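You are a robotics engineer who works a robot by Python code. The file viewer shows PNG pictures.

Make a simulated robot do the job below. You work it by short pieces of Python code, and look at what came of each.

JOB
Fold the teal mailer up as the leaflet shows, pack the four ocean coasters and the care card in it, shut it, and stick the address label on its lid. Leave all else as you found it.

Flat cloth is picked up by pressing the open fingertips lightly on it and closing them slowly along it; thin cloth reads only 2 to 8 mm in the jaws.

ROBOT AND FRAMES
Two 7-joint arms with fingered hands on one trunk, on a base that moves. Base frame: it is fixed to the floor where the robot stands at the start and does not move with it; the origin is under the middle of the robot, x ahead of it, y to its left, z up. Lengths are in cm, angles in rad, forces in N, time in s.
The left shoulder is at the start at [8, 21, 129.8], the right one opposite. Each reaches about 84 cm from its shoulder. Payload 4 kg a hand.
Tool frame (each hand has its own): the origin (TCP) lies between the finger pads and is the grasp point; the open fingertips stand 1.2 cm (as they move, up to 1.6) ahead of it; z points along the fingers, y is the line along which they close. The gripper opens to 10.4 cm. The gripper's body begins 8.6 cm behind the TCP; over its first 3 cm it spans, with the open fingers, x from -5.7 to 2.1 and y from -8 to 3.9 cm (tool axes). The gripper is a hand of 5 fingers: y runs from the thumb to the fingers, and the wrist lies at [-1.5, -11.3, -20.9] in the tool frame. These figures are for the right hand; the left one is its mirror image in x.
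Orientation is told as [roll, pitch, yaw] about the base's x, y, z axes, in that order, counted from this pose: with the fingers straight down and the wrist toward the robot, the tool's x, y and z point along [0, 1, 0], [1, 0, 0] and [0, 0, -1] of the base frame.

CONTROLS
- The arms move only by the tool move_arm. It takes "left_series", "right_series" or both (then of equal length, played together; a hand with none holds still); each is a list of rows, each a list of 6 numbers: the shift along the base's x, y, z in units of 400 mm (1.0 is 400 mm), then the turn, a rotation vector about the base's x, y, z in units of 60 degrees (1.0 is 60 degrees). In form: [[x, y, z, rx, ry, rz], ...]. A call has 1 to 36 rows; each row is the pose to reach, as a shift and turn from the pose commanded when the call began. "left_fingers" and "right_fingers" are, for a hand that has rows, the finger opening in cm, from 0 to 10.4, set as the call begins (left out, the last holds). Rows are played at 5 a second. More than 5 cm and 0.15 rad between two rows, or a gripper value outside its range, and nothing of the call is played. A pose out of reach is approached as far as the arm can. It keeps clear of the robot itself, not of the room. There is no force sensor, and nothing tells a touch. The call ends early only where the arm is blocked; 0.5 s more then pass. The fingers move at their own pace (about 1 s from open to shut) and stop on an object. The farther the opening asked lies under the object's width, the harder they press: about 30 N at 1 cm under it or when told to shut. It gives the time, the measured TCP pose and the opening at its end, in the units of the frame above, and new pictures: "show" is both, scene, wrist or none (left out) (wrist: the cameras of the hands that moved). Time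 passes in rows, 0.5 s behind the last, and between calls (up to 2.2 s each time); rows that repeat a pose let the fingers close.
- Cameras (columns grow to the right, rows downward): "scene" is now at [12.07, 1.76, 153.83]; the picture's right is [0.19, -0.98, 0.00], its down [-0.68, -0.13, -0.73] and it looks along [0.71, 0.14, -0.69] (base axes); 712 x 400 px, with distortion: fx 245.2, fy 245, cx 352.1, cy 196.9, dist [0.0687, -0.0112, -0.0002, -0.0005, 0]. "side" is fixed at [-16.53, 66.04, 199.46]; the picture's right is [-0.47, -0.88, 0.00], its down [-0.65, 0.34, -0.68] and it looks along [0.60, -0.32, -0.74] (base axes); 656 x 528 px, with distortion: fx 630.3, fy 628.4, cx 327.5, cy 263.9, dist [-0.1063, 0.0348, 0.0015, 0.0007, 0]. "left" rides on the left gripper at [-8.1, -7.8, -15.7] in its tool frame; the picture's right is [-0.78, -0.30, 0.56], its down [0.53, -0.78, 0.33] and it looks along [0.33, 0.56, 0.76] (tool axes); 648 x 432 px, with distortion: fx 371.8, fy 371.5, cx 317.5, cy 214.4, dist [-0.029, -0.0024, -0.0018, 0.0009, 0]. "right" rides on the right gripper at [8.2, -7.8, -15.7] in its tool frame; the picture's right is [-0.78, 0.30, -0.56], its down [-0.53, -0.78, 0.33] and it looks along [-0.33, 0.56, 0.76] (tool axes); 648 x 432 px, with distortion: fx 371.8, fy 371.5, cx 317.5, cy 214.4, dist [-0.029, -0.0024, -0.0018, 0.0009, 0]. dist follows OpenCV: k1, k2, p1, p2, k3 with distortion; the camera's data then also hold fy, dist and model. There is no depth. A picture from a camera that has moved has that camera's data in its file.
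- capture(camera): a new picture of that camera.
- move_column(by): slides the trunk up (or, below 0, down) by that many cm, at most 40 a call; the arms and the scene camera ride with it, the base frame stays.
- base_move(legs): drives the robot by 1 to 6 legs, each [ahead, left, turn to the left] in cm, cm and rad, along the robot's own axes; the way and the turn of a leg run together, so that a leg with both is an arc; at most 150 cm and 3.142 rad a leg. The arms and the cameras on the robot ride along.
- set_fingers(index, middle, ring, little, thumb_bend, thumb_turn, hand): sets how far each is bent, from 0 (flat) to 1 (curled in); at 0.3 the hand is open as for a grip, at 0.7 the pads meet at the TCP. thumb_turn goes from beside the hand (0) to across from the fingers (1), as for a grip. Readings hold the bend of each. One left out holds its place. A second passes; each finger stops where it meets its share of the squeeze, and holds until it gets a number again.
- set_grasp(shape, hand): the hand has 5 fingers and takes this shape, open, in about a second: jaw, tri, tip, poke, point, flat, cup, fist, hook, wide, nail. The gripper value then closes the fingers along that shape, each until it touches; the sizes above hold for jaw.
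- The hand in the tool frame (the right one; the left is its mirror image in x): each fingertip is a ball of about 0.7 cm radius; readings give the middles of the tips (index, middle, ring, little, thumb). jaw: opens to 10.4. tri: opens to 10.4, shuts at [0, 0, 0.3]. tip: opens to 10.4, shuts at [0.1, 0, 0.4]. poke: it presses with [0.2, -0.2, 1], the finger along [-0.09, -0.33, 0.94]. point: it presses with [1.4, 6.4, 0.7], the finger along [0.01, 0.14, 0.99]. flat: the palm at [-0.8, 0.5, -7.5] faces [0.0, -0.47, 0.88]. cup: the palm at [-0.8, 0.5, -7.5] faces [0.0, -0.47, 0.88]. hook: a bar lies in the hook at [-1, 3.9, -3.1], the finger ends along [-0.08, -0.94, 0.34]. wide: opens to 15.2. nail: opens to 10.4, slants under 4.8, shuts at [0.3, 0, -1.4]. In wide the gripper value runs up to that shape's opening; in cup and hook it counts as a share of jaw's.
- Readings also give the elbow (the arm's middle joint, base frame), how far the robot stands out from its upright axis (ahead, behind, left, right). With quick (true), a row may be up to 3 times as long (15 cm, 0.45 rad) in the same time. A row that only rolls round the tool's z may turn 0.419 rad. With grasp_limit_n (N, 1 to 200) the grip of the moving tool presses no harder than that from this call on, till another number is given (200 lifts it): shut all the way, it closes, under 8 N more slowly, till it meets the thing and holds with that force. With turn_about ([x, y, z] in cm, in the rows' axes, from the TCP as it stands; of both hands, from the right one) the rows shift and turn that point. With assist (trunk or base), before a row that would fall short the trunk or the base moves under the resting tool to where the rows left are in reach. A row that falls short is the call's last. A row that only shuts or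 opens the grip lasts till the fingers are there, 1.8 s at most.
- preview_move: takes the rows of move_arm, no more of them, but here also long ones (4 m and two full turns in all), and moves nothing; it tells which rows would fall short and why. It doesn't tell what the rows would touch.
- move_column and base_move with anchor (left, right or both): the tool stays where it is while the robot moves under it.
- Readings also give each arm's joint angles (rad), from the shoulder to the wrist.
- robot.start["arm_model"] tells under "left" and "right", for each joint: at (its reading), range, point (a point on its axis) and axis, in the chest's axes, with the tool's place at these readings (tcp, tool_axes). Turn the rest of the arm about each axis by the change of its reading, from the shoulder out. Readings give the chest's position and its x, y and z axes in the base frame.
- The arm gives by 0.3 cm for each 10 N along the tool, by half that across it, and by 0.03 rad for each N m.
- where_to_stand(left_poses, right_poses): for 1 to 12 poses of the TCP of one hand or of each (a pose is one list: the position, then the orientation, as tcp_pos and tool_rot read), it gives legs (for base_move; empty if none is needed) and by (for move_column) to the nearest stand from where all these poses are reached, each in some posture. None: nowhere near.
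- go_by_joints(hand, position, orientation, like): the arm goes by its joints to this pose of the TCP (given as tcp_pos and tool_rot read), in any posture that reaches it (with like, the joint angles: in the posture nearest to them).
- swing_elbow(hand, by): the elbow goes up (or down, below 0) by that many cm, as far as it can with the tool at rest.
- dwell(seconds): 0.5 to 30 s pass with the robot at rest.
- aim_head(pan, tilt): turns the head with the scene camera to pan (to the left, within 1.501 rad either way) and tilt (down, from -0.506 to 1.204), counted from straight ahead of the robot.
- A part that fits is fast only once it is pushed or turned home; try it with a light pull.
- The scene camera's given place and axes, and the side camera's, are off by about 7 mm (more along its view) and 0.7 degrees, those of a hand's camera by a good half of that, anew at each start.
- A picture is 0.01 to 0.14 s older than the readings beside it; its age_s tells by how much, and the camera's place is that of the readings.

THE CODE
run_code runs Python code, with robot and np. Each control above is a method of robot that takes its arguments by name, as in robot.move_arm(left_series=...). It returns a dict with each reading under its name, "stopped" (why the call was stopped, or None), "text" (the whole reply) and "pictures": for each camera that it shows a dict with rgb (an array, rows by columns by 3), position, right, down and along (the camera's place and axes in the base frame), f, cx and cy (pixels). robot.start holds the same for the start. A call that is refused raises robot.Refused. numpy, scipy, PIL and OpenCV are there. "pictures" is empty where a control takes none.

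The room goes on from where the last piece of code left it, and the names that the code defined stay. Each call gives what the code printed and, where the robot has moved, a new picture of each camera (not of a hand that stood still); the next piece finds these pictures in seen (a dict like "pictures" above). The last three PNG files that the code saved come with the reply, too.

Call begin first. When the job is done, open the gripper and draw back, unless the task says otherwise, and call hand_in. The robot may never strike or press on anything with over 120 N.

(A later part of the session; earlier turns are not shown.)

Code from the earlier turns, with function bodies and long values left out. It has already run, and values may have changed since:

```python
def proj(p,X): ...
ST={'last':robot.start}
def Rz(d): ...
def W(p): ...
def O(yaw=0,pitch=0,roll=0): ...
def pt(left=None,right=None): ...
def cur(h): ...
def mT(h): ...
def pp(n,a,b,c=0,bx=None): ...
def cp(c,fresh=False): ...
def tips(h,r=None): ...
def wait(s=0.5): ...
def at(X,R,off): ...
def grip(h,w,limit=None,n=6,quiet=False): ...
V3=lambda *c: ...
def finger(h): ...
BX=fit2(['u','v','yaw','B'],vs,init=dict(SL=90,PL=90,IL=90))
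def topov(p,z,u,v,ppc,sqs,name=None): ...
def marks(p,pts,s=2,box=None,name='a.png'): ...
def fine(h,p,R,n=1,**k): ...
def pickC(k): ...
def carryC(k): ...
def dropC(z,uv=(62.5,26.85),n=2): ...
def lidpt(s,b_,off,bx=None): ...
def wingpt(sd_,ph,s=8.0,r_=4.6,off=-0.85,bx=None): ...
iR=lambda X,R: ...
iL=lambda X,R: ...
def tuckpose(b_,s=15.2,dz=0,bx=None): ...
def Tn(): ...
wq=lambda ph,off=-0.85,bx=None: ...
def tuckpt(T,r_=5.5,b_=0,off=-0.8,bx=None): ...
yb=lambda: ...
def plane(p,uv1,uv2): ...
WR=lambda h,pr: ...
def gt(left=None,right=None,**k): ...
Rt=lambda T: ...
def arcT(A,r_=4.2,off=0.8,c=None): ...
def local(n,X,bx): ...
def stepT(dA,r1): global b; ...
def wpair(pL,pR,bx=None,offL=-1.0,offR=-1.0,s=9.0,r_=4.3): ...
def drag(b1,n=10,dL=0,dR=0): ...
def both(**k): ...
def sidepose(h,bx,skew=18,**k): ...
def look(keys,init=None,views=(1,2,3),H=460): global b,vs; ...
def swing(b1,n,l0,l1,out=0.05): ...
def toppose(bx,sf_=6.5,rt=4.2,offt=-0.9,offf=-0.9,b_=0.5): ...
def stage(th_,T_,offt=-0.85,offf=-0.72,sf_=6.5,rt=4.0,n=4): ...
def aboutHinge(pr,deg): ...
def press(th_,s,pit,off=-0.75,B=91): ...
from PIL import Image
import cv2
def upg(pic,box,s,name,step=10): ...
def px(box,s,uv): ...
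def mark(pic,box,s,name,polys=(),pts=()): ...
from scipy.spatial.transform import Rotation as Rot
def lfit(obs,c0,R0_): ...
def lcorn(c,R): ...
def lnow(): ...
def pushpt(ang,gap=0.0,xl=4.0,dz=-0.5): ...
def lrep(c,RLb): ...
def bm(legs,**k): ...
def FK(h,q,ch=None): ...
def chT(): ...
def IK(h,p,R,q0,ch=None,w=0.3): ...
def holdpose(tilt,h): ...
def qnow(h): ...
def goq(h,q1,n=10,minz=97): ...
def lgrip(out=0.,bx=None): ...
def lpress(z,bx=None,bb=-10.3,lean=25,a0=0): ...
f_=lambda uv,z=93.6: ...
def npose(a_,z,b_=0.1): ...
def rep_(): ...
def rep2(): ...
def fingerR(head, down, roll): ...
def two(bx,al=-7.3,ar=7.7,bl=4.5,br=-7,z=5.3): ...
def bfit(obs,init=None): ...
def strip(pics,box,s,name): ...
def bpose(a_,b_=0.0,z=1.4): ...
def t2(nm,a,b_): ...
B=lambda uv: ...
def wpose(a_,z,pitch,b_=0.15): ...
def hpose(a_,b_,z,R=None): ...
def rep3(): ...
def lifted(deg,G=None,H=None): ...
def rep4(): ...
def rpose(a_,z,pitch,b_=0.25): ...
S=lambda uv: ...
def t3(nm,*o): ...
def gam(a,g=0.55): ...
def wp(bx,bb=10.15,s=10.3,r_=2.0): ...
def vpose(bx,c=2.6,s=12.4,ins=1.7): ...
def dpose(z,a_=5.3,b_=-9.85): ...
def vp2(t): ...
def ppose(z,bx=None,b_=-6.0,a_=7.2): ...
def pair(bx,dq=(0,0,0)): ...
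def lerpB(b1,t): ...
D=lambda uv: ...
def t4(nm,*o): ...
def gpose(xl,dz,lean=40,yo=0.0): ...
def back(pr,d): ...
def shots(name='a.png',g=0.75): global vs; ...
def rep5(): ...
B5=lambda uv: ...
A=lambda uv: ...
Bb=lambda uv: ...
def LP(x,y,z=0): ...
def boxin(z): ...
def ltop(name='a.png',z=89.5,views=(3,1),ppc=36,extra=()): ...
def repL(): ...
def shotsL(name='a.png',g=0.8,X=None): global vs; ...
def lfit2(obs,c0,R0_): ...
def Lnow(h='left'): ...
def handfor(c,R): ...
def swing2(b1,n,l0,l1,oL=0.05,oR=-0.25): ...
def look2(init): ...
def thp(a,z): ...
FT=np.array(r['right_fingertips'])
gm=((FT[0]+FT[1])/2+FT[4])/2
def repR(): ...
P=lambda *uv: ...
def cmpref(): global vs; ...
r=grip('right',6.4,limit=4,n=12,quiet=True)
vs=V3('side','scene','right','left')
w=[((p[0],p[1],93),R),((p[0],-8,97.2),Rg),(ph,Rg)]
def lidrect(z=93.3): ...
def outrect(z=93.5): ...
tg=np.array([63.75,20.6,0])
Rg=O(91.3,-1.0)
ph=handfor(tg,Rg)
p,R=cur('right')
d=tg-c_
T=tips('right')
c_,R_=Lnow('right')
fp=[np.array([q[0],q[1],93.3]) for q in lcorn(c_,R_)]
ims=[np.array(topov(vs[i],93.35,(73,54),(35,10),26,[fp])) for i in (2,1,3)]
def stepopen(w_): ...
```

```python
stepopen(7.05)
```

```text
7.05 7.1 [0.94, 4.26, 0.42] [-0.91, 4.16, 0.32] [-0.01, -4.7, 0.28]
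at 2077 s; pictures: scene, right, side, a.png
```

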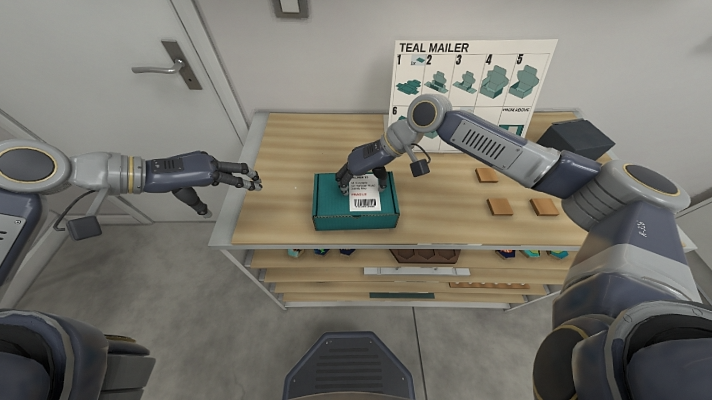

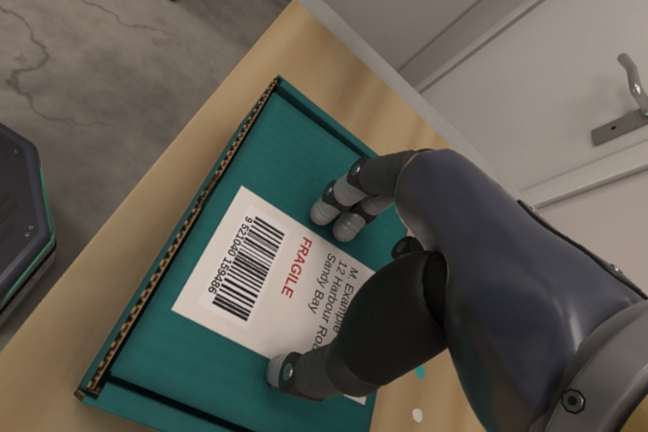

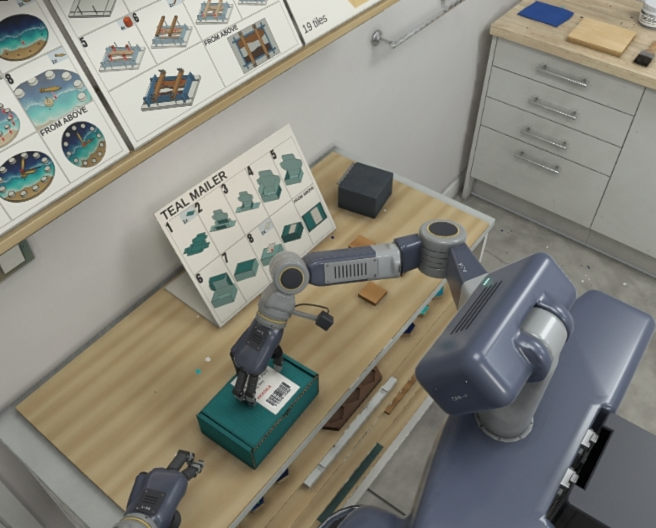

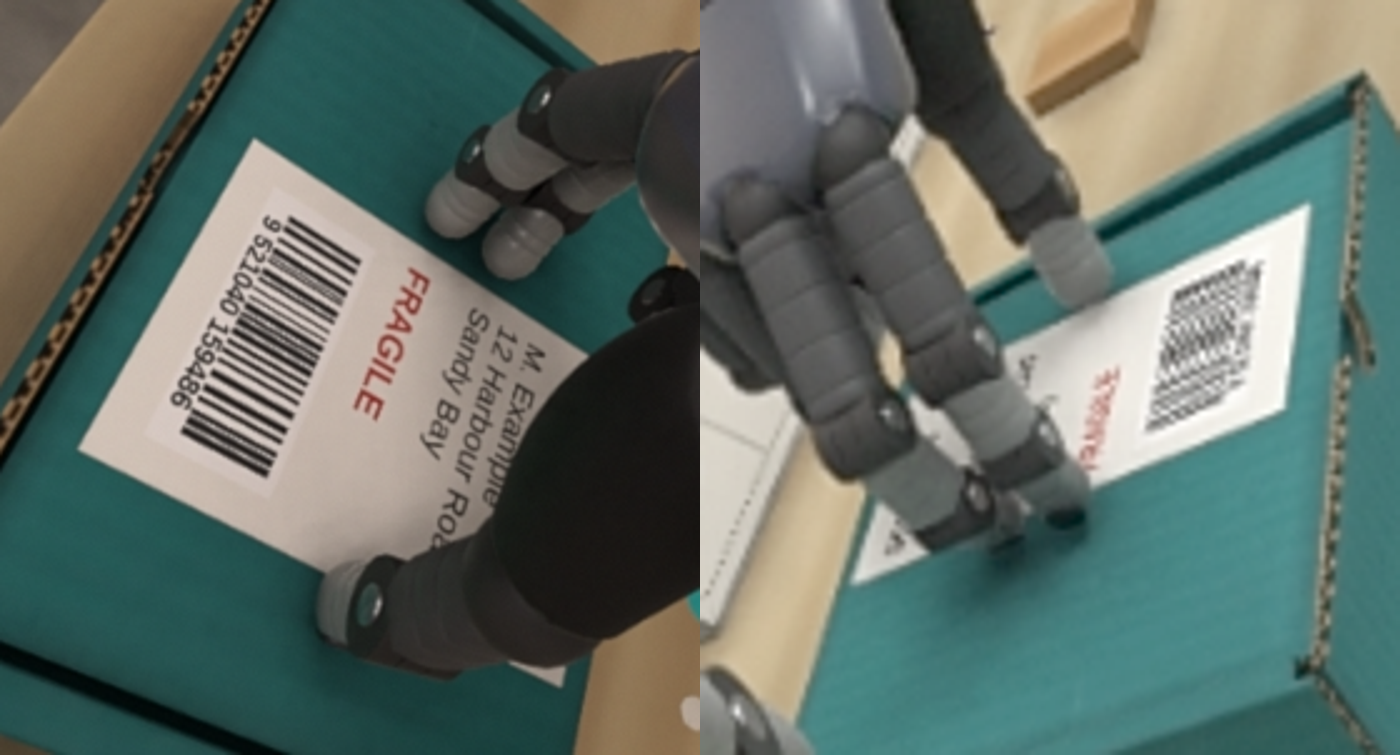

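```python
p,R=cur('right')
gt(right=[(p+[0,0,0.8],R)],step=0.3,quiet=True)
gt(right=[(p+[0,0,5],R),(p+[2,-1,9],R)],step=1.5)
vs=V3('side','scene','right','left')
cl=np.array([63.78,20.5,93.3]);yl=1.7;Rl_=Rz(yl)
ims=[np.array(topov(vs[i],93.3,(73,54),(35,10),36,[lcorn(cl,Rl_)])) for i in (2,3)]
Image.fromarray(np.hstack(ims)).save('a.png')
```

```text
right tcpT [ 66.05  20.03 103.38] err [ 0.17  0.19 -0.32] rerr° [0.  0.1 0.1] w 6.83 q [ 0.57  1.52 -1.35  1.38  1.95 -1.31 -0.81] elbT [ 48. -14. 118.]
at 2080 s; pictures: scene, right, side, a.png
```

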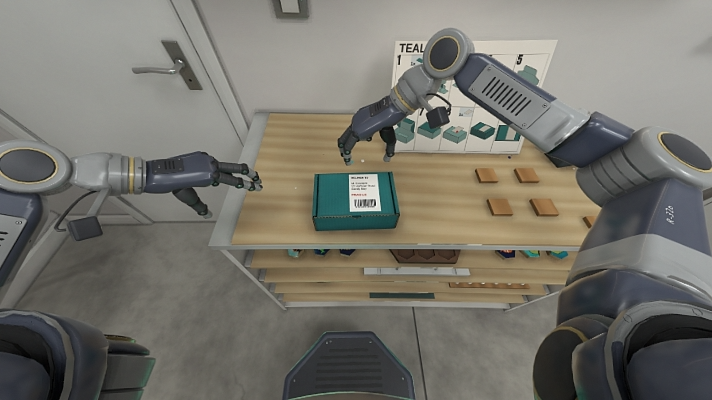

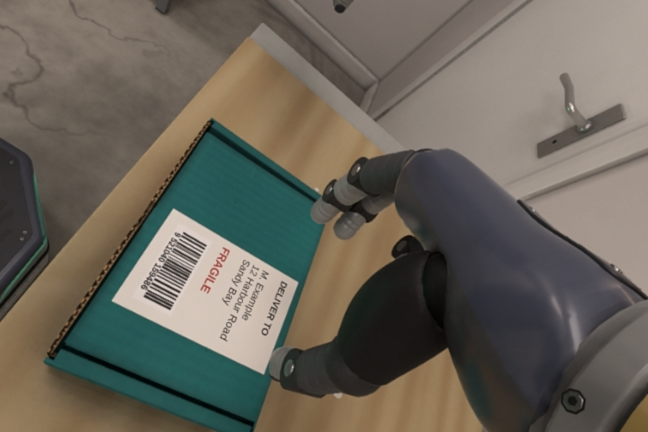

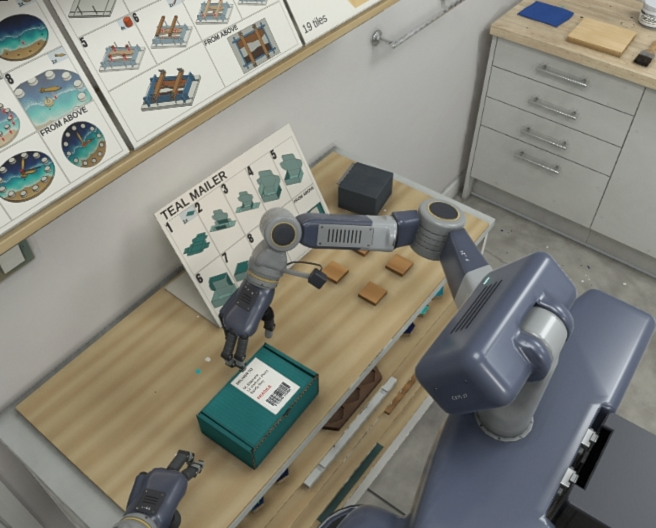

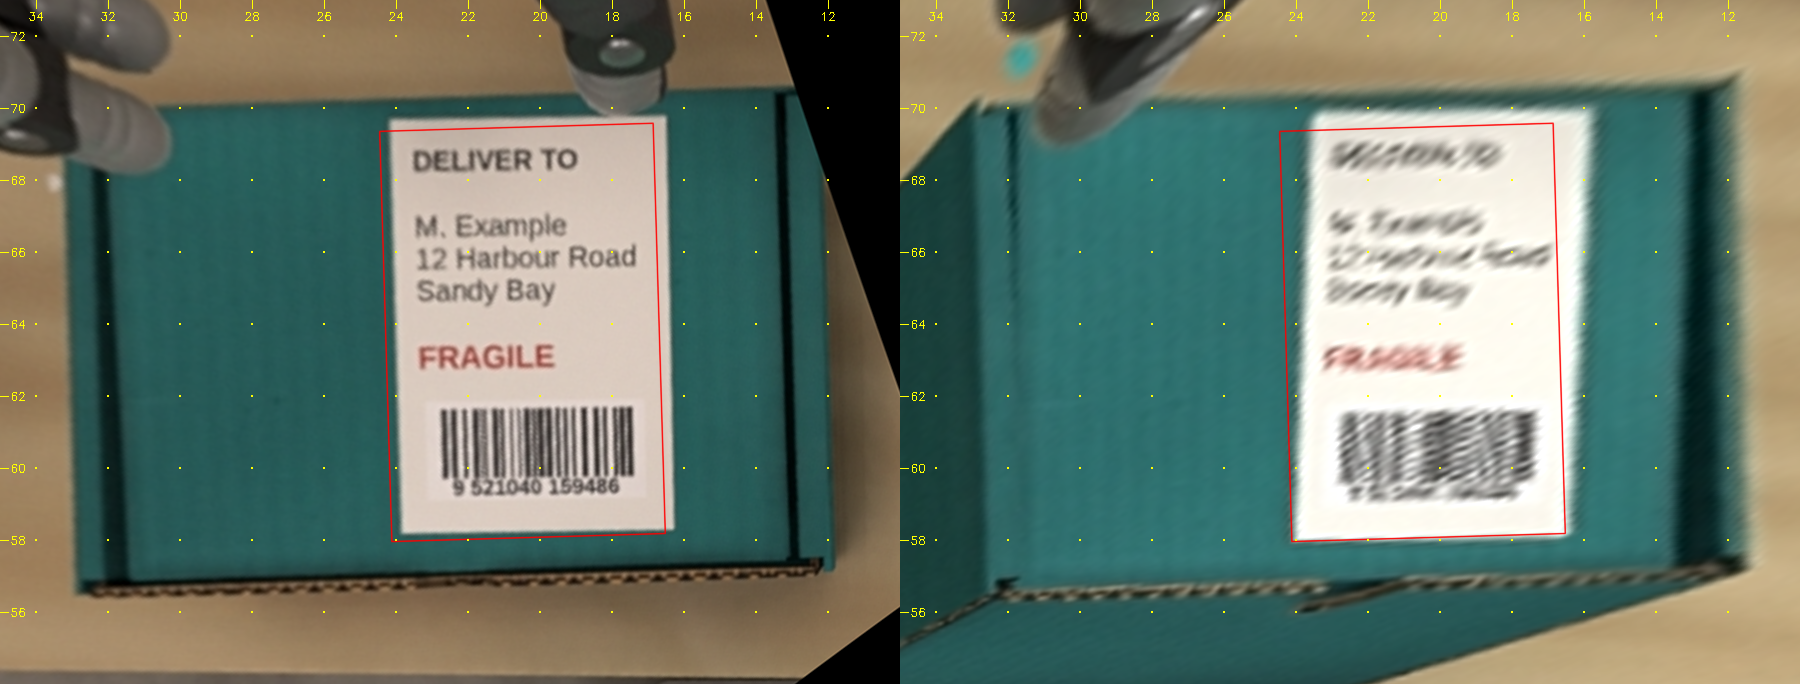

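```python
cl=np.array([63.98,20.2,93.3]);yl=0.8;Rl_=Rz(yl)
grip('right',3.2,limit=200,n=5,quiet=True);r=wait(0.4);FT=np.array(r['right_fingertips']);print(FT)
gm=((FT[0]+FT[1])/2+FT[4])/2;Rg=O(91,0)
gt(right=[at(LP(0,0,3),Rg,gm)],step=1.5,quiet=True);repR()
fine('right',*at(LP(0,0,1.3),Rg,gm),step=0.5);repR()
def lshot(name='a.png'):
    global vs
    vs=V3('side','scene','right','left')
    c=np.array(proj(vs[3],[W(np.array([63.7,20.6,93.8]))])[0]).round().astype(int)
    L_=np.array(Image.fromarray(gam(vs[3]['rgb'],.8)).crop((c[0]-70,c[1]-70,c[0]+70,c[1]+63)).resize((720,684),Image.BICUBIC))
    Image.fromarray(np.hstack([np.array(topov(vs[2],93.3,(73,54),(35,10),36,[lcorn(cl,Rl_)])),L_])).save(name)
lshot()
```

```text
Traceback (most recent call last):
  File "code375", line 2, in <module>
    grip('right',3.2,limit=200,n=5,quiet=True);r=wait(0.4);FT=np.array(r['right_fingertips']);print(FT)
                                                 ~~~~^^^^^
  File "code19", line 4, in wait
    def wait(s=0.5): return note(robot.dwell(seconds=s))
                                 ~~~~~~~~~~~^^^^^^^^^^^
Refused: 0.4 is not a number from 0.5 to 30
at 2082 s; pictures: scene, right, side
```

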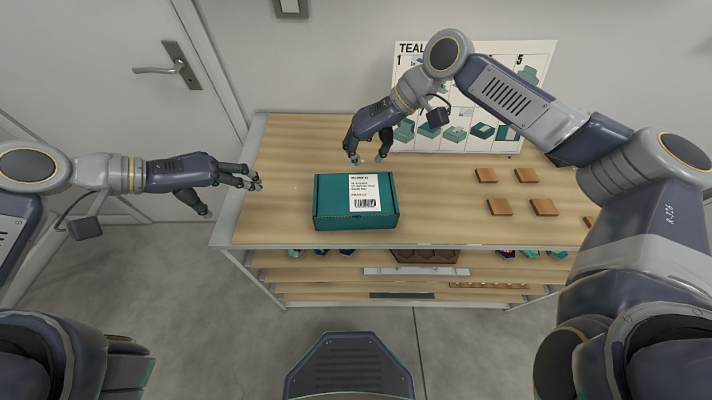

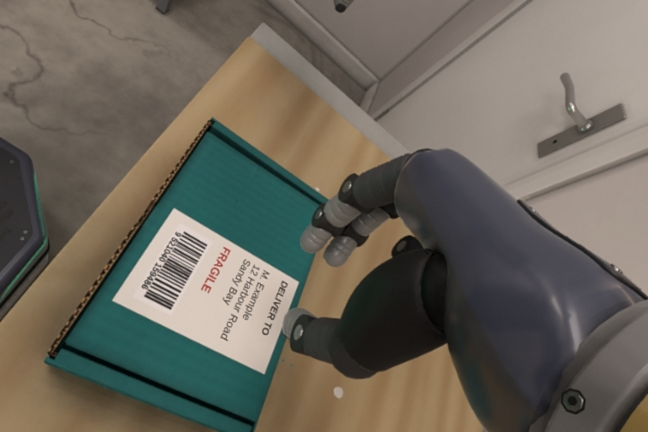

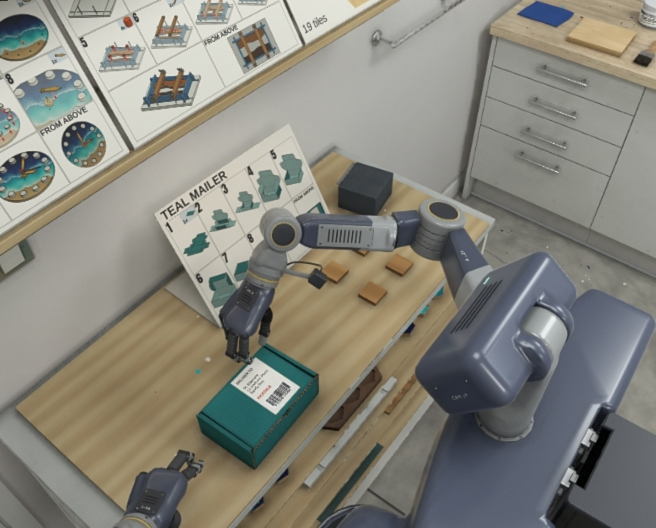

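```python
r=wait(0.5);FT=np.array(r['right_fingertips']);print(FT)
gm=((FT[0]+FT[1])/2+FT[4])/2;Rg=O(91,0)
gt(right=[at(LP(0,0,3),Rg,gm)],step=1.5,quiet=True);repR()
fine('right',*at(LP(0,0,1.3),Rg,gm),step=0.5);repR()
def lshot(name='a.png'):
    global vs
    vs=V3('side','scene','right','left')
    c=np.array(proj(vs[3],[W(np.array([63.7,20.6,93.8]))])[0]).round().astype(int)
    L_=np.array(Image.fromarray(gam(vs[3]['rgb'],.8)).crop((c[0]-70,c[1]-70,c[0]+70,c[1]+63)).resize((720,684),Image.BICUBIC))
    Image.fromarray(np.hstack([np.array(topov(vs[2],93.3,(73,54),(35,10),36,[lcorn(cl,Rl_)])),L_])).save(name)
lshot()
```

```text
[[ 0.79  2.18  0.39]
 [-0.93  2.31  0.37]
 [-2.51 -0.8  -5.5 ]
 [-3.57 -0.92 -6.16]
 [ 0.02 -2.39  0.35]]
w 3.11 idx [-0.74  2.21  2.61] mid [0.98 2.35 2.64] th [ 0.05 -2.36  2.65] err [ 0.08 -0.04 -0.36]
fine right [63.93 20.19 94.93] want [63.95 20.27 94.96]
w 3.11 idx [-0.85  2.17  1.24] mid [0.87 2.31 1.27] th [-0.05 -2.4   1.28] err [-0.16  0.12 -0.31]
at 2086 s; pictures: scene, right, side, a.png
```

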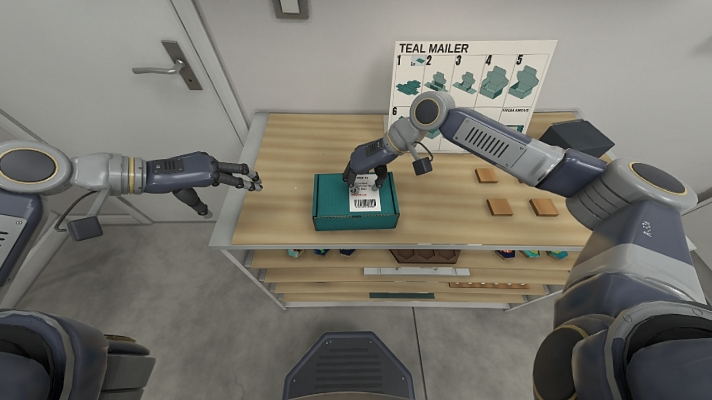

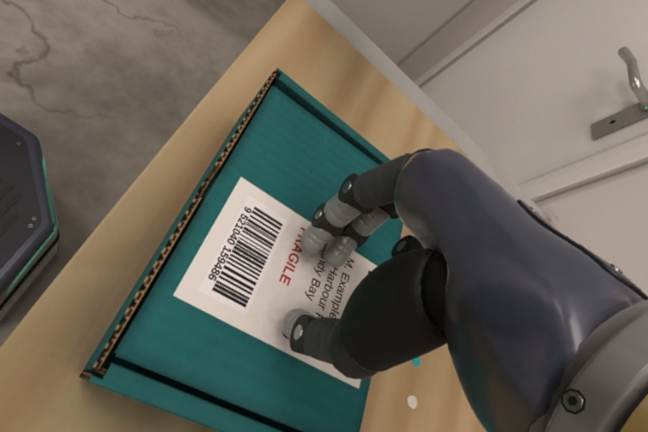

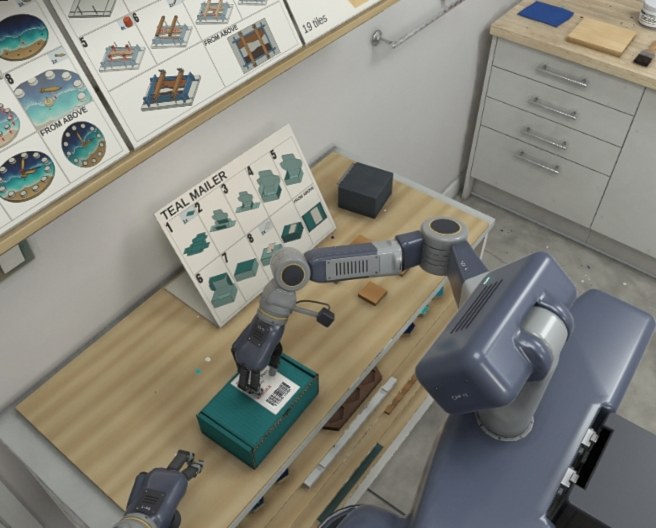

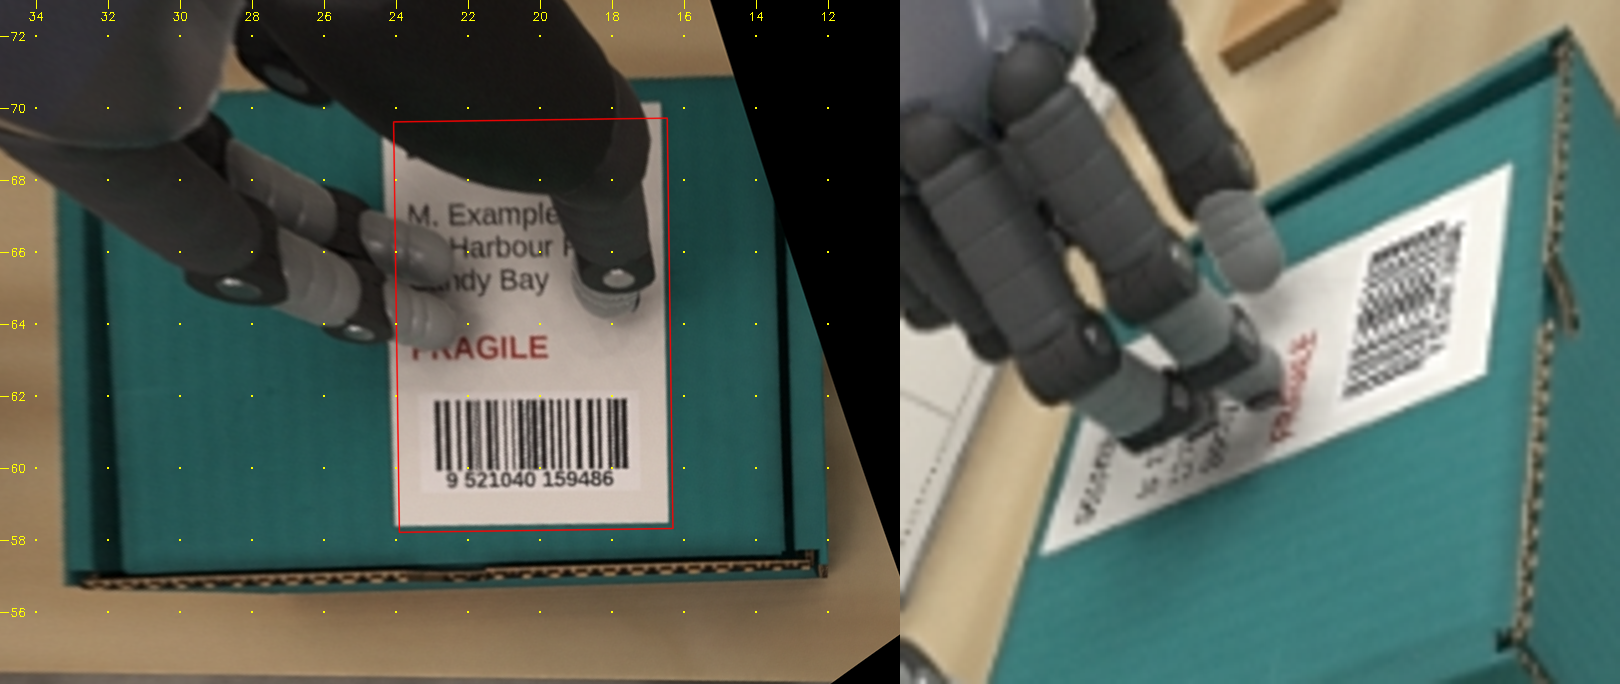

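```python
def gray(p): return cv2.cvtColor(p['rgb'],cv2.COLOR_RGB2GRAY).astype(np.float32)
def track(g0,g1,uv,hw=9):
    x,y=int(round(uv[0])),int(round(uv[1]));t=g0[y-hw:y+hw+1,x-hw:x+hw+1];M=np.array([[1,0,x-hw],[0,1,y-hw]],np.float32)
    S=14;res=cv2.matchTemplate(g1[y-hw-S:y+hw+1+S,x-hw-S:x+hw+1+S],t,cv2.TM_CCOEFF_NORMED);j,i=np.unravel_index(res.argmax(),res.shape);M[0,2]+=i-S;M[1,2]+=j-S
    try: _,M=cv2.findTransformECC(t,g1,M,cv2.MOTION_TRANSLATION,(3,50,1e-5),None,1)
    except Exception as e: return np.array([np.nan,np.nan])
    return np.array([M[0,2]-(x-hw),M[1,2]-(y-hw)])
gR0,gL0=gray(vs[2]),gray(vs[3])
cL=np.array(proj(vs[3],[W(np.array([63.7,20.6,93.8]))])[0]).round().astype(int)
toL=lambda x,y:(cL[0]-70+(x-900)/720*140,cL[1]-70+y/684*133)
ptsL={'lTL':toL(1045,553),'lBL':toL(1485,372),'lBR':toL(1510,165),'bFL':toL(1515,640),'bFR':toL(1563,40),'thumb':toL(1250,280)}
ptsR={'BL':(241,177),'BR':(174,295),'boxFL':(277,72),'boxFR':(92,372),'th':(290,322),'ix':(313,243)}
def meas_(tag=''):
    a,c=gray(cp('right',True)),gray(cp('left',True))
    print(tag,'z %.2f'%(tips('right')[[0,1,4],2].mean()),'R',{k:track(gR0,a,v).round(1).tolist() for k,v in ptsR.items()},'\n      L',{k:track(gL0,c,v,7).round(1).tolist() for k,v in ptsL.items()})
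pc,Rc=cur('right')
for dz in (0.2,0.35,0.5,0.6,0.7):
    gt(right=[(pc+[0,0,-dz],Rc)],quiet=True);meas_(dz)
lshot()
```

```text
0.2 z 94.46 R {'BL': [1.2999999523162842, -1.600000023841858], 'BR': [1.100000023841858, -1.2000000476837158], 'boxFL': [1.2000000476837158, -1.7999999523162842], 'boxFR': [0.699999988079071, -0.800000011920929], 'th': [-0.0, -0.10000000149011612], 'ix': [0.0, -0.0]} 
      L {'lTL': [0.0, -0.10000000149011612], 'lBL': [0.0, -0.0], 'lBR': [0.0, -0.10000000149011612], 'bFL': [0.0, -0.10000000149011612], 'bFR': [0.0, -0.0], 'thumb': [0.800000011920929, 0.6000000238418579]}
0.35 z 94.41 R {'BL': [1.600000023841858, -2.200000047683716], 'BR': [0.8999999761581421, -0.800000011920929], 'boxFL': [1.600000023841858, -3.0], 'boxFR': [-0.20000000298023224, 0.30000001192092896], 'th': [-0.10000000149011612, 0.0], 'ix': [0.10000000149011612, 0.0]} 
      L {'lTL': [0.10000000149011612, 0.0], 'lBL': [-0.0, 0.0], 'lBR': [0.0, -0.0], 'bFL': [0.0, -0.10000000149011612], 'bFR': [0.0, -0.0], 'thumb': [10.100000381469727, -6.0]}
0.5 z 94.37 R {'BL': [1.5, -1.7999999523162842], 'BR': [0.800000011920929, -0.0], 'boxFL': [1.600000023841858, -2.799999952316284], 'boxFR': [-0.699999988079071, 1.600000023841858], 'th': [-0.10000000149011612, 0.20000000298023224], 'ix': [0.10000000149011612, -0.0]} 
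      L {'lTL': [-0.10000000149011612, 0.20000000298023224], 'lBL': [-0.10000000149011612, 0.20000000298023224], 'lBR': [-0.10000000149011612, 0.20000000298023224], 'bFL': [-0.20000000298023224, 0.10000000149011612], 'bFR': [-0.20000000298023224, 0.10000000149011612], 'thumb': [9.800000190734863, -5.800000190734863]}
0.6 z 94.37 R {'BL': [1.100000023841858, -2.299999952316284], 'BR': [0.20000000298023224, -0.8999999761581421], 'boxFL': [1.399999976158142, -3.0], 'boxFR': [-1.5, 0.6000000238418579], 'th': [-0.30000001192092896, 0.699999988079071], 'ix': [0.10000000149011612, -0.10000000149011612]} 
      L {'lTL': [-0.10000000149011612, 0.20000000298023224], 'lBL': [-0.20000000298023224, 0.30000001192092896], 'lBR': [-0.10000000149011612, 0.20000000298023224], 'bFL': [-0.30000001192092896, 0.10000000149011612], 'bFR': [-0.30000001192092896, 0.20000000298023224], 'thumb': [9.5, -5.599999904632568]}
0.7 z 94.36 R {'BL': [1.2999999523162842, -2.200000047683716], 'BR': [0.6000000238418579, -0.6000000238418579], 'boxFL': [1.399999976158142, -3.0], 'boxFR': [-1.0, 1.0], 'th': [0.10000000149011612, 0.8999999761581421], 'ix': [0.10000000149011612, -0.10000000149011612]} 
      L {'lTL': [-0.10000000149011612, 0.20000000298023224], 'lBL': [-0.10000000149011612, 0.20000000298023224], 'lBR': [-0.10000000149011612, 0.20000000298023224], 'bFL': [-0.20000000298023224, 0.10000000149011612], 'bFR': [-0.20000000298023224, 0.10000000149011612], 'thumb': [9.600000381469727, -5.699999809265137]}
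at 2088 s; pictures: scene, right, side, a.png
```

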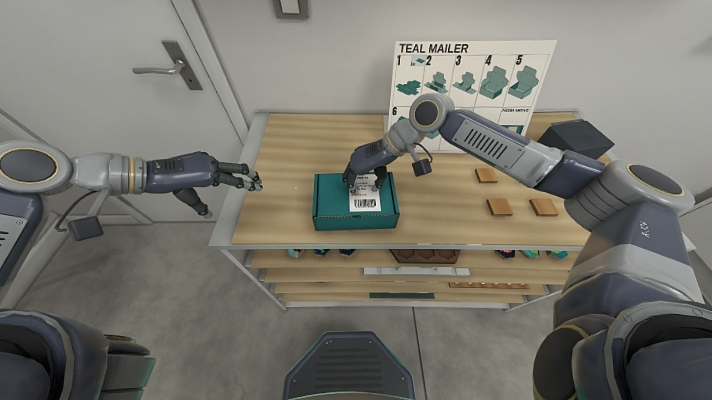

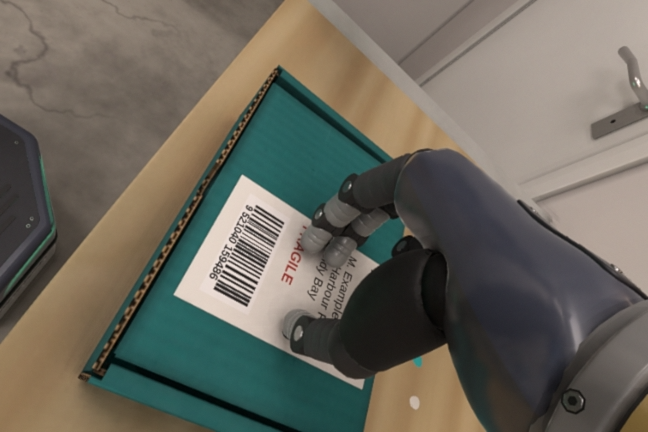

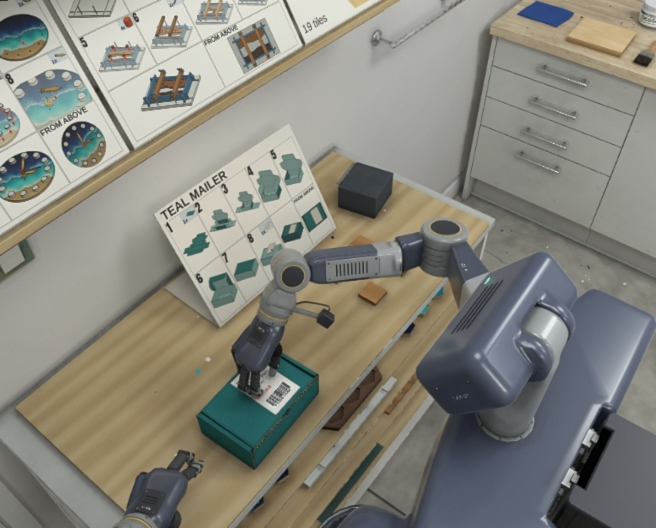

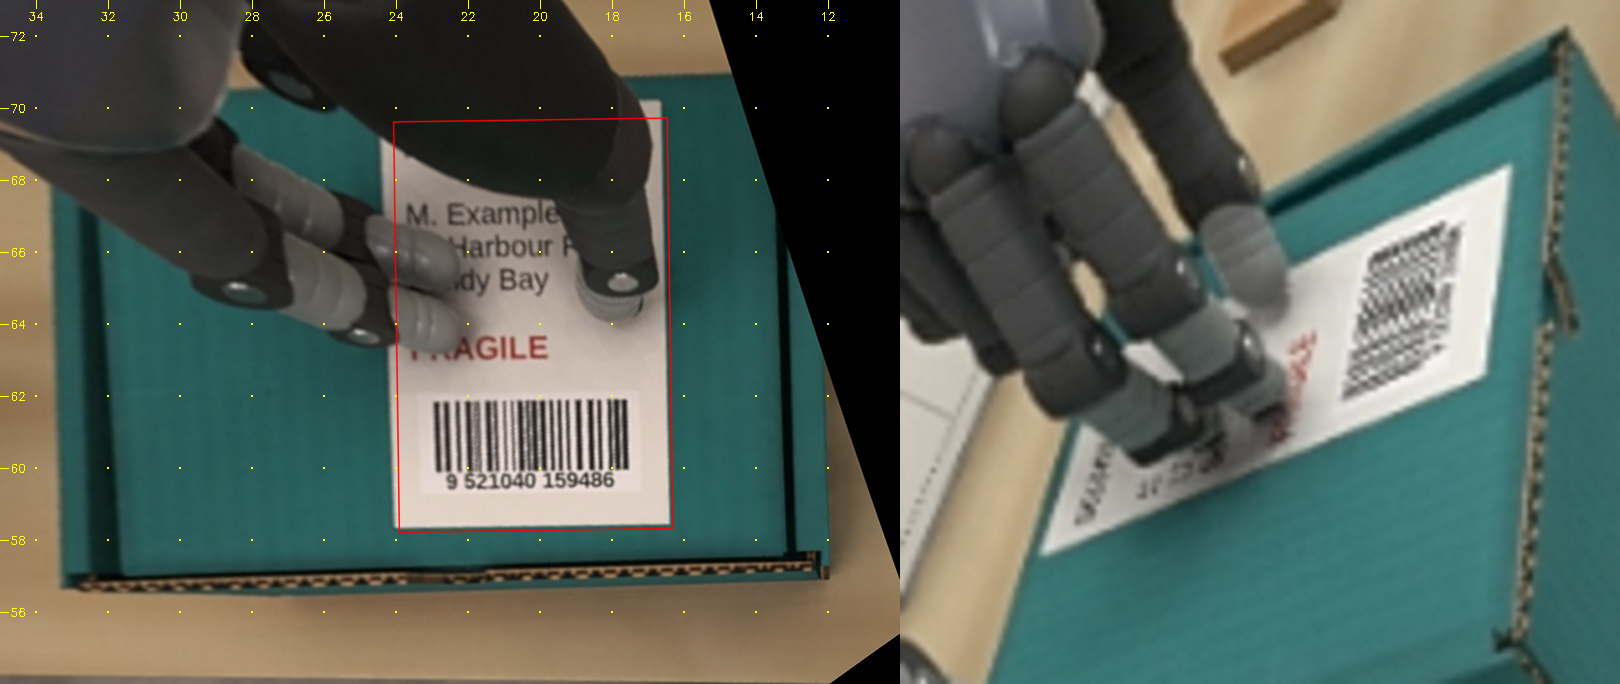

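```python
def meas_(tag=''):
    a,c=gray(cp('right',True)),gray(cp('left',True));f=lambda x:'(%.1f %.1f)'%tuple(x)
    print(tag,'z %.2f'%(tips('right')[[0,1,4],2].mean()),'R',' '.join(k+f(track(gR0,a,v)) for k,v in ptsR.items()),'| L',' '.join(k+f(track(gL0,c,v,7)) for k,v in ptsL.items() if k!='thumb'))
wait(1.5);meas_('held')
gt(right=[(pc+[0,0,-0.55],Rc),(pc+[0,0,-0.42],Rc)],quiet=True);meas_('light')
for t in (0.33,0.66,1.0):
    gt(right=[(pc+[-0.3*t,0.5*t,-0.42],Rc)],quiet=True);meas_('drag %.2f'%t)
lshot()
```

```text
held z 94.29 R BL(0.9 -3.4) BR(0.2 -2.1) boxFL(1.1 -4.1) boxFR(-1.2 -0.8) th(0.3 -1.1) ix(0.1 -0.1) | L lTL(-0.1 0.2) lBL(-0.1 0.2) lBR(-0.1 0.3) bFL(-0.3 0.2) bFR(-0.2 0.2)
light z 94.36 R BL(1.2 -2.3) BR(0.6 -1.1) boxFL(1.4 -3.0) boxFR(-0.7 0.2) th(-0.5 1.7) ix(0.2 -0.0) | L lTL(0.1 0.2) lBL(0.1 0.3) lBR(0.1 0.1) bFL(0.1 0.2) bFR(0.0 0.1)
drag 0.33 z 94.41 R BL(0.7 0.5) BR(0.0 2.9) boxFL(1.0 -1.0) boxFR(-1.5 4.8) th(-0.0 0.0) ix(0.0 -0.1) | L lTL(0.0 0.2) lBL(0.0 0.4) lBR(-0.0 0.2) bFL(-0.1 0.2) bFR(-0.1 0.2)
drag 0.66 z 94.39 R BL(0.9 3.2) BR(-0.0 6.3) boxFL(1.3 1.1) boxFR(-1.7 9.0) th(-0.0 0.0) ix(0.0 -0.1) | L lTL(0.1 0.1) lBL(0.1 0.2) lBR(0.1 0.1) bFL(-0.0 -0.0) bFR(-0.0 0.1)
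drag 1.00 z 94.36 R BL(1.5 5.7) BR(0.4 10.0) boxFL(1.8 2.7) boxFR(-1.5 13.6) th(-0.1 0.1) ix(0.3 0.0) | L lTL(0.1 0.1) lBL(0.2 0.2) lBR(0.1 0.1) bFL(0.0 0.1) bFR(0.0 0.0)
at 2093 s; pictures: scene, right, side, a.png
```

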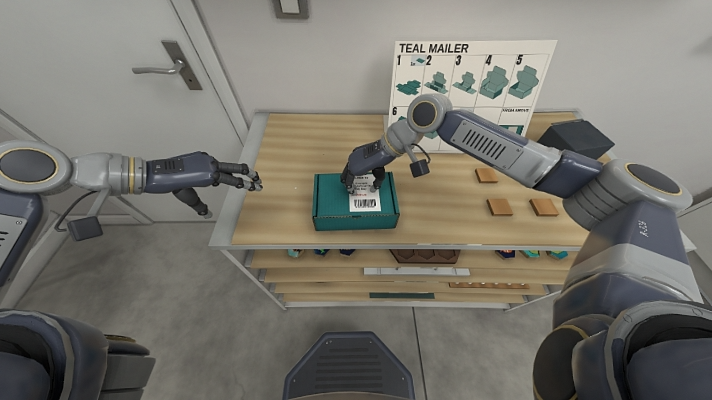

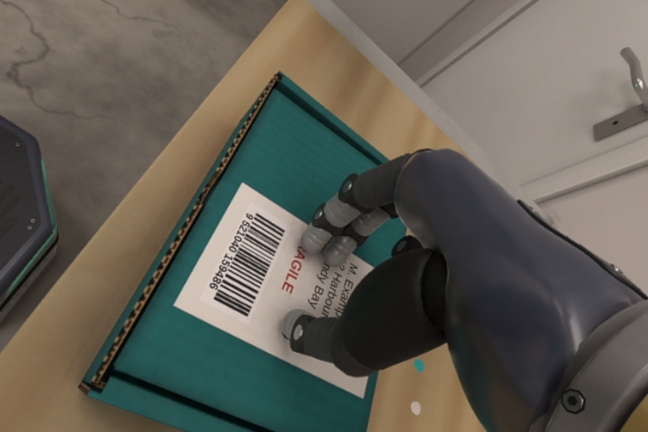

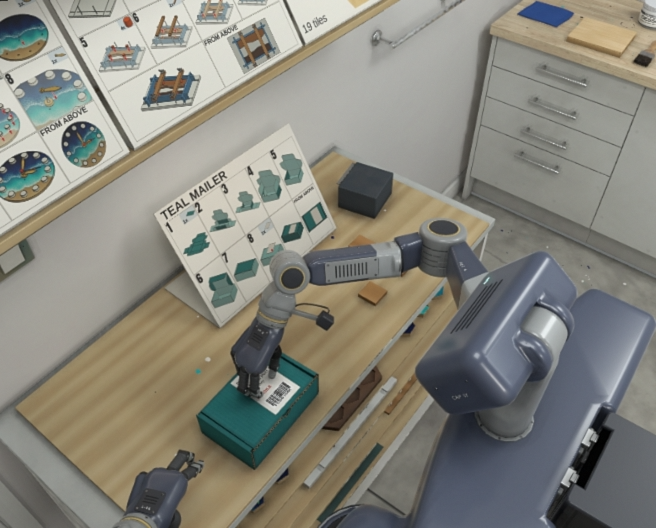

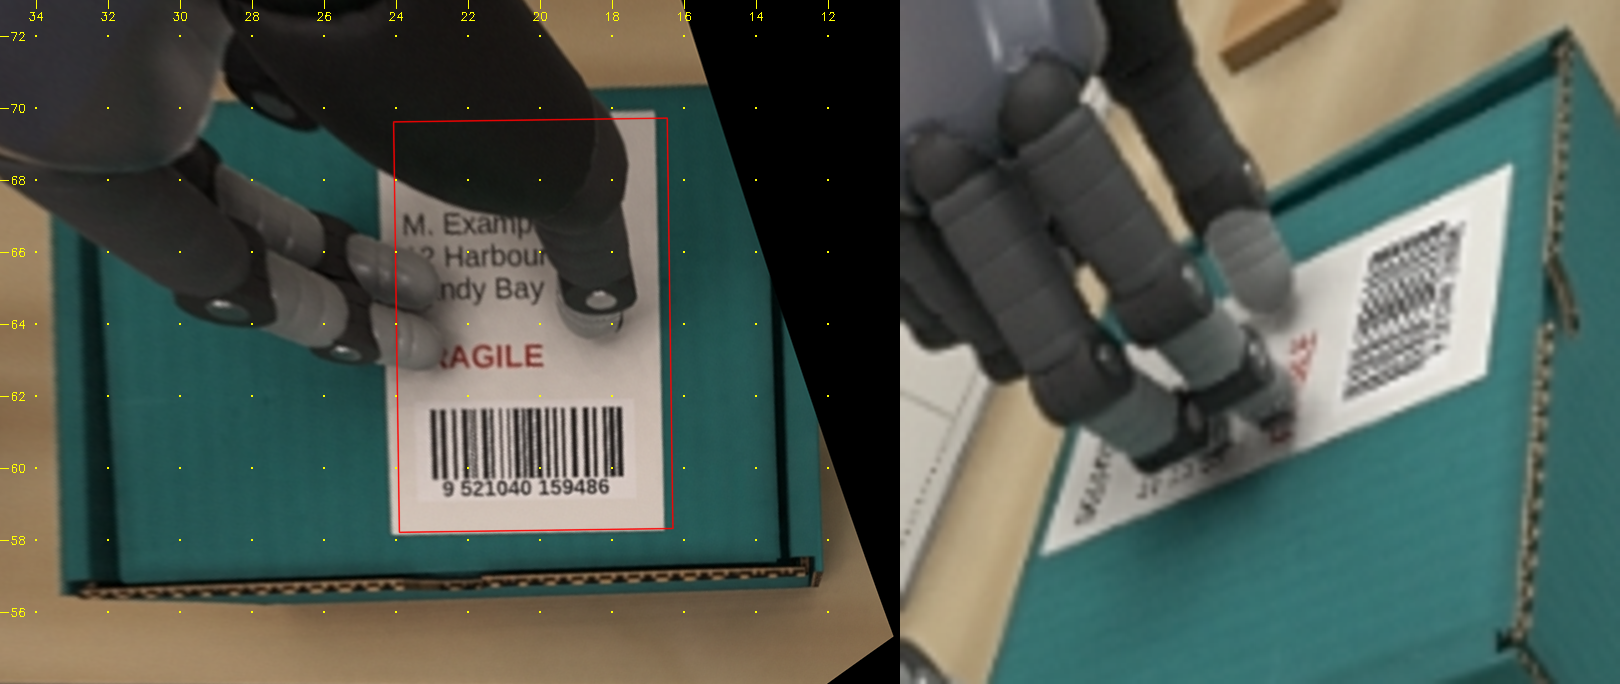

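```python
def pressat(du,dz_list,slope=0.02):
    q=pc+[du,0,slope*du]
    gt(right=[(cur('right')[0]+[0,0,0.7],Rc),(q+[0,0,0.2],Rc)],step=1.0,quiet=True)
    for dz in dz_list:
        gt(right=[(q+[0,0,-dz],Rc)],quiet=True)
        c=gray(cp('left',True));f=lambda x:'(%.1f %.1f)'%tuple(x)
        print(du,dz,'z %.2f'%(tips('right')[[0,1,4],2].mean()),'err %.2f'%(mT('right')[0]-cur('right')[0])[2],' '.join(k+f(track(gL0,c,v,7)) for k,v in ptsL.items() if k!='thumb'))
    wait(1.0)
pressat(0,(0.2,0.4,0.6,0.75,0.9))
lshot()
```

```text
0 0.2 z 94.62 err -0.06 lTL(0.1 -0.0) lBL(0.2 0.1) lBR(0.2 0.1) bFL(0.1 -0.0) bFR(0.1 -0.0)
0 0.4 z 94.34 err -0.14 lTL(0.1 0.1) lBL(0.1 0.1) lBR(0.1 0.0) bFL(0.0 -0.0) bFR(0.0 0.0)
0 0.6 z 94.31 err 0.03 lTL(-0.0 0.2) lBL(-0.1 0.2) lBR(-0.0 0.3) bFL(-0.2 0.2) bFR(-0.2 0.2)
0 0.75 z 94.30 err 0.17 lTL(-0.1 0.1) lBL(-0.2 0.3) lBR(-0.1 0.4) bFL(-0.3 0.1) bFR(-0.2 0.3)
0 0.9 z 94.29 err 0.32 lTL(-0.1 0.2) lBL(-0.2 0.3) lBR(-0.1 0.3) bFL(-0.3 0.1) bFR(-0.2 0.2)
at 2097 s; pictures: scene, right, side, a.png
```

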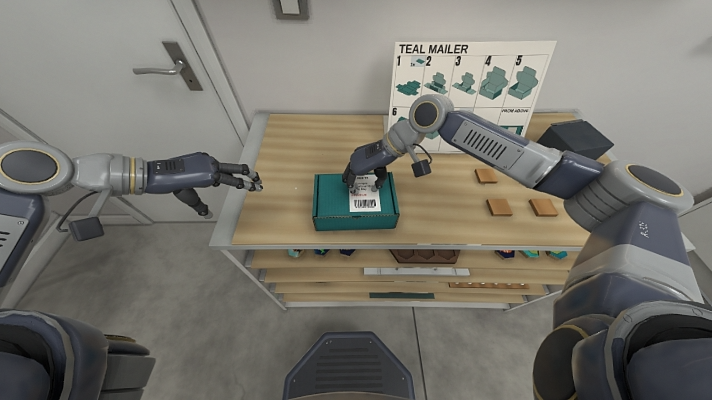

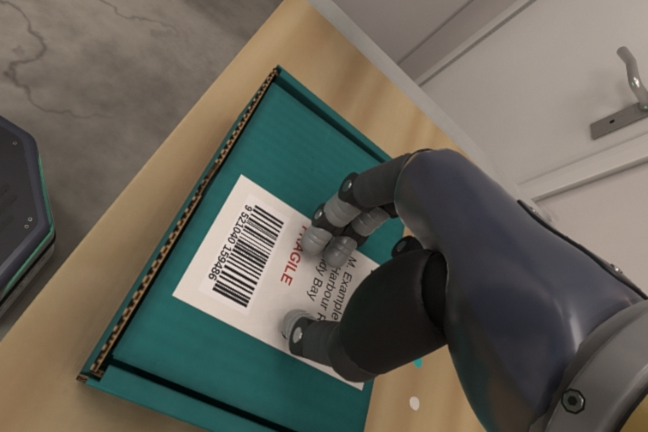

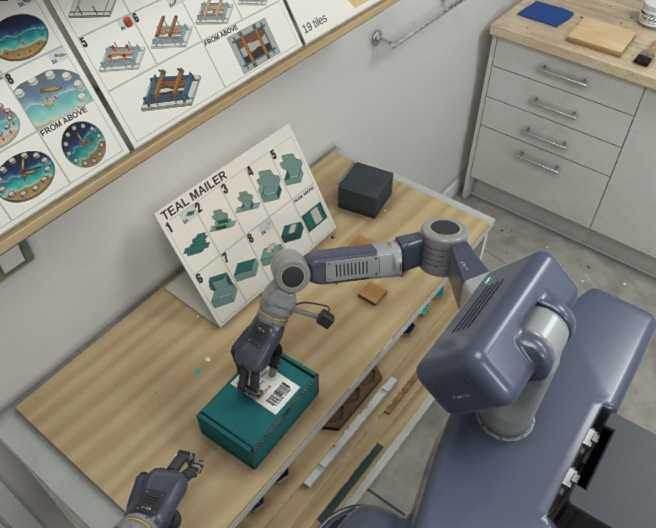

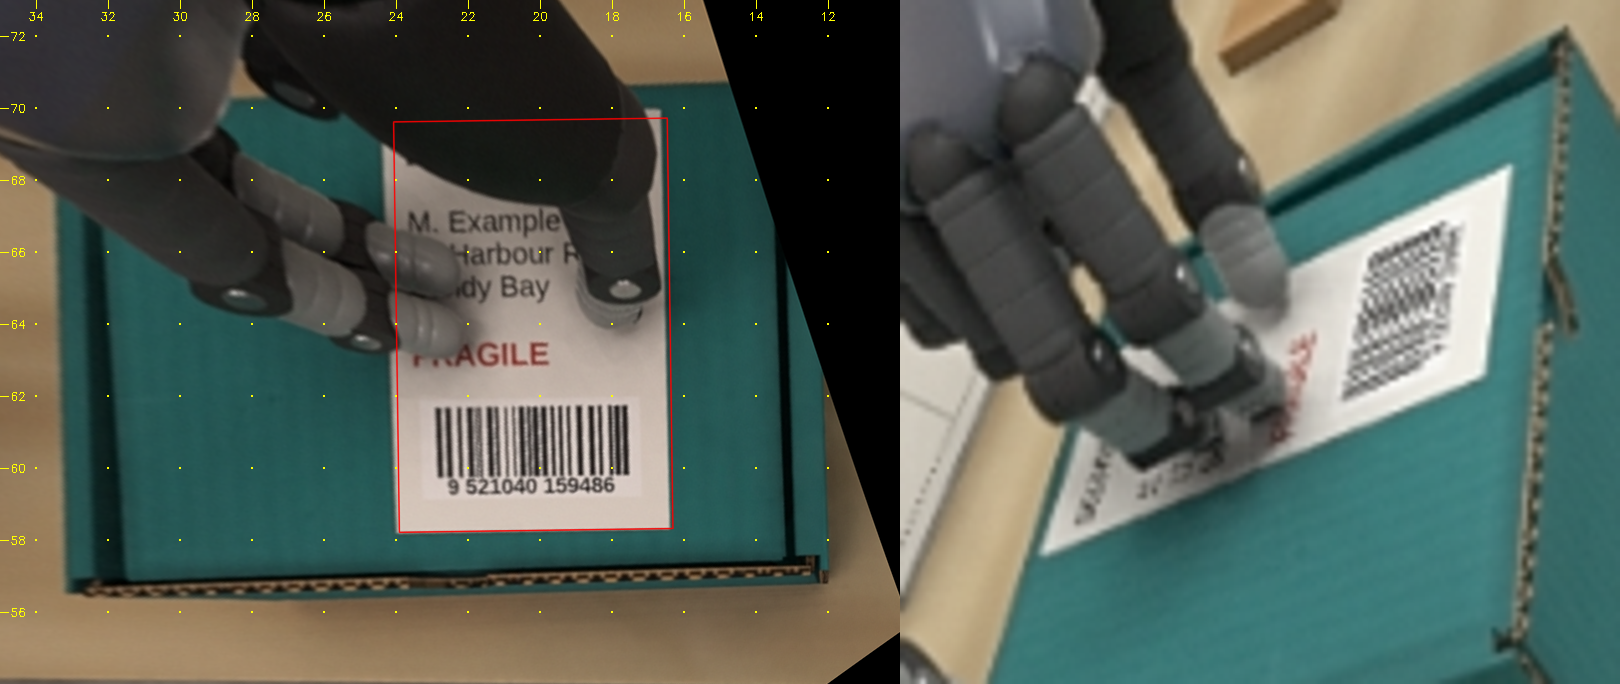

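```python
pressat(-3.4,(0.2,0.45,0.7))
pressat(3.4,(0.2,0.45,0.7))
gt(right=[(cur('right')[0]+[0,0,2.0],Rc)],step=0.7,quiet=True)
grip('right',9.0,n=5,quiet=True);r=wait(0.5);FT=np.array(r['right_fingertips']);print(FT)
gm=((FT[0]+FT[1])/2+FT[4])/2
# thumb 0.7 cm outside the right edge, fingers ~2 cm outside the left edge
q,_=at(LP(0,0.75,0),Rc,gm);q[2]=pc[2]+0.2
gt(right=[(q+[0,0,1],Rc),(q,Rc)],step=1.0,quiet=True);repR()
lshot()
```

```text
-3.4 0.2 z 94.42 err -0.16 lTL(-0.0 0.1) lBL(0.2 0.1) lBR(0.1 0.2) bFL(0.1 0.1) bFR(-0.1 0.0)
-3.4 0.45 z 94.21 err -0.12 lTL(-0.0 0.2) lBL(0.3 0.2) lBR(0.1 0.2) bFL(0.0 0.2) bFR(-0.1 0.1)
-3.4 0.7 z 94.09 err -0.00 lTL(-0.1 0.2) lBL(0.2 0.3) lBR(0.1 0.3) bFL(-0.1 0.2) bFR(-0.1 0.2)
3.4 0.2 z 94.56 err -0.21 lTL(0.4 -0.5) lBL(0.2 0.2) lBR(0.2 0.0) bFL(0.1 -0.0) bFR(0.1 -0.0)
3.4 0.45 z 94.43 err -0.13 lTL(0.4 -0.3) lBL(-0.1 0.0) lBR(-0.1 0.1) bFL(-0.2 -0.0) bFR(-0.1 0.1)
3.4 0.7 z 94.42 err 0.17 lTL(0.3 -0.1) lBL(-0.4 0.1) lBR(-0.4 0.3) bFL(-0.3 0.2) bFR(-0.3 0.3)
[[ 0.85  5.15  0.4 ]
 [-0.77  5.21  0.36]
 [-2.44 -0.72 -5.53]
 [-3.57 -0.92 -6.16]
 [-0.01 -5.35  0.27]]
w 9.23 idx [-0.84  6.03  1.52] mid [0.78 6.09 1.56] th [ 0.07 -4.47  1.65] err [ 0.02  0.05 -0.22]
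at 2110 s; pictures: scene, right, side, a.png
```

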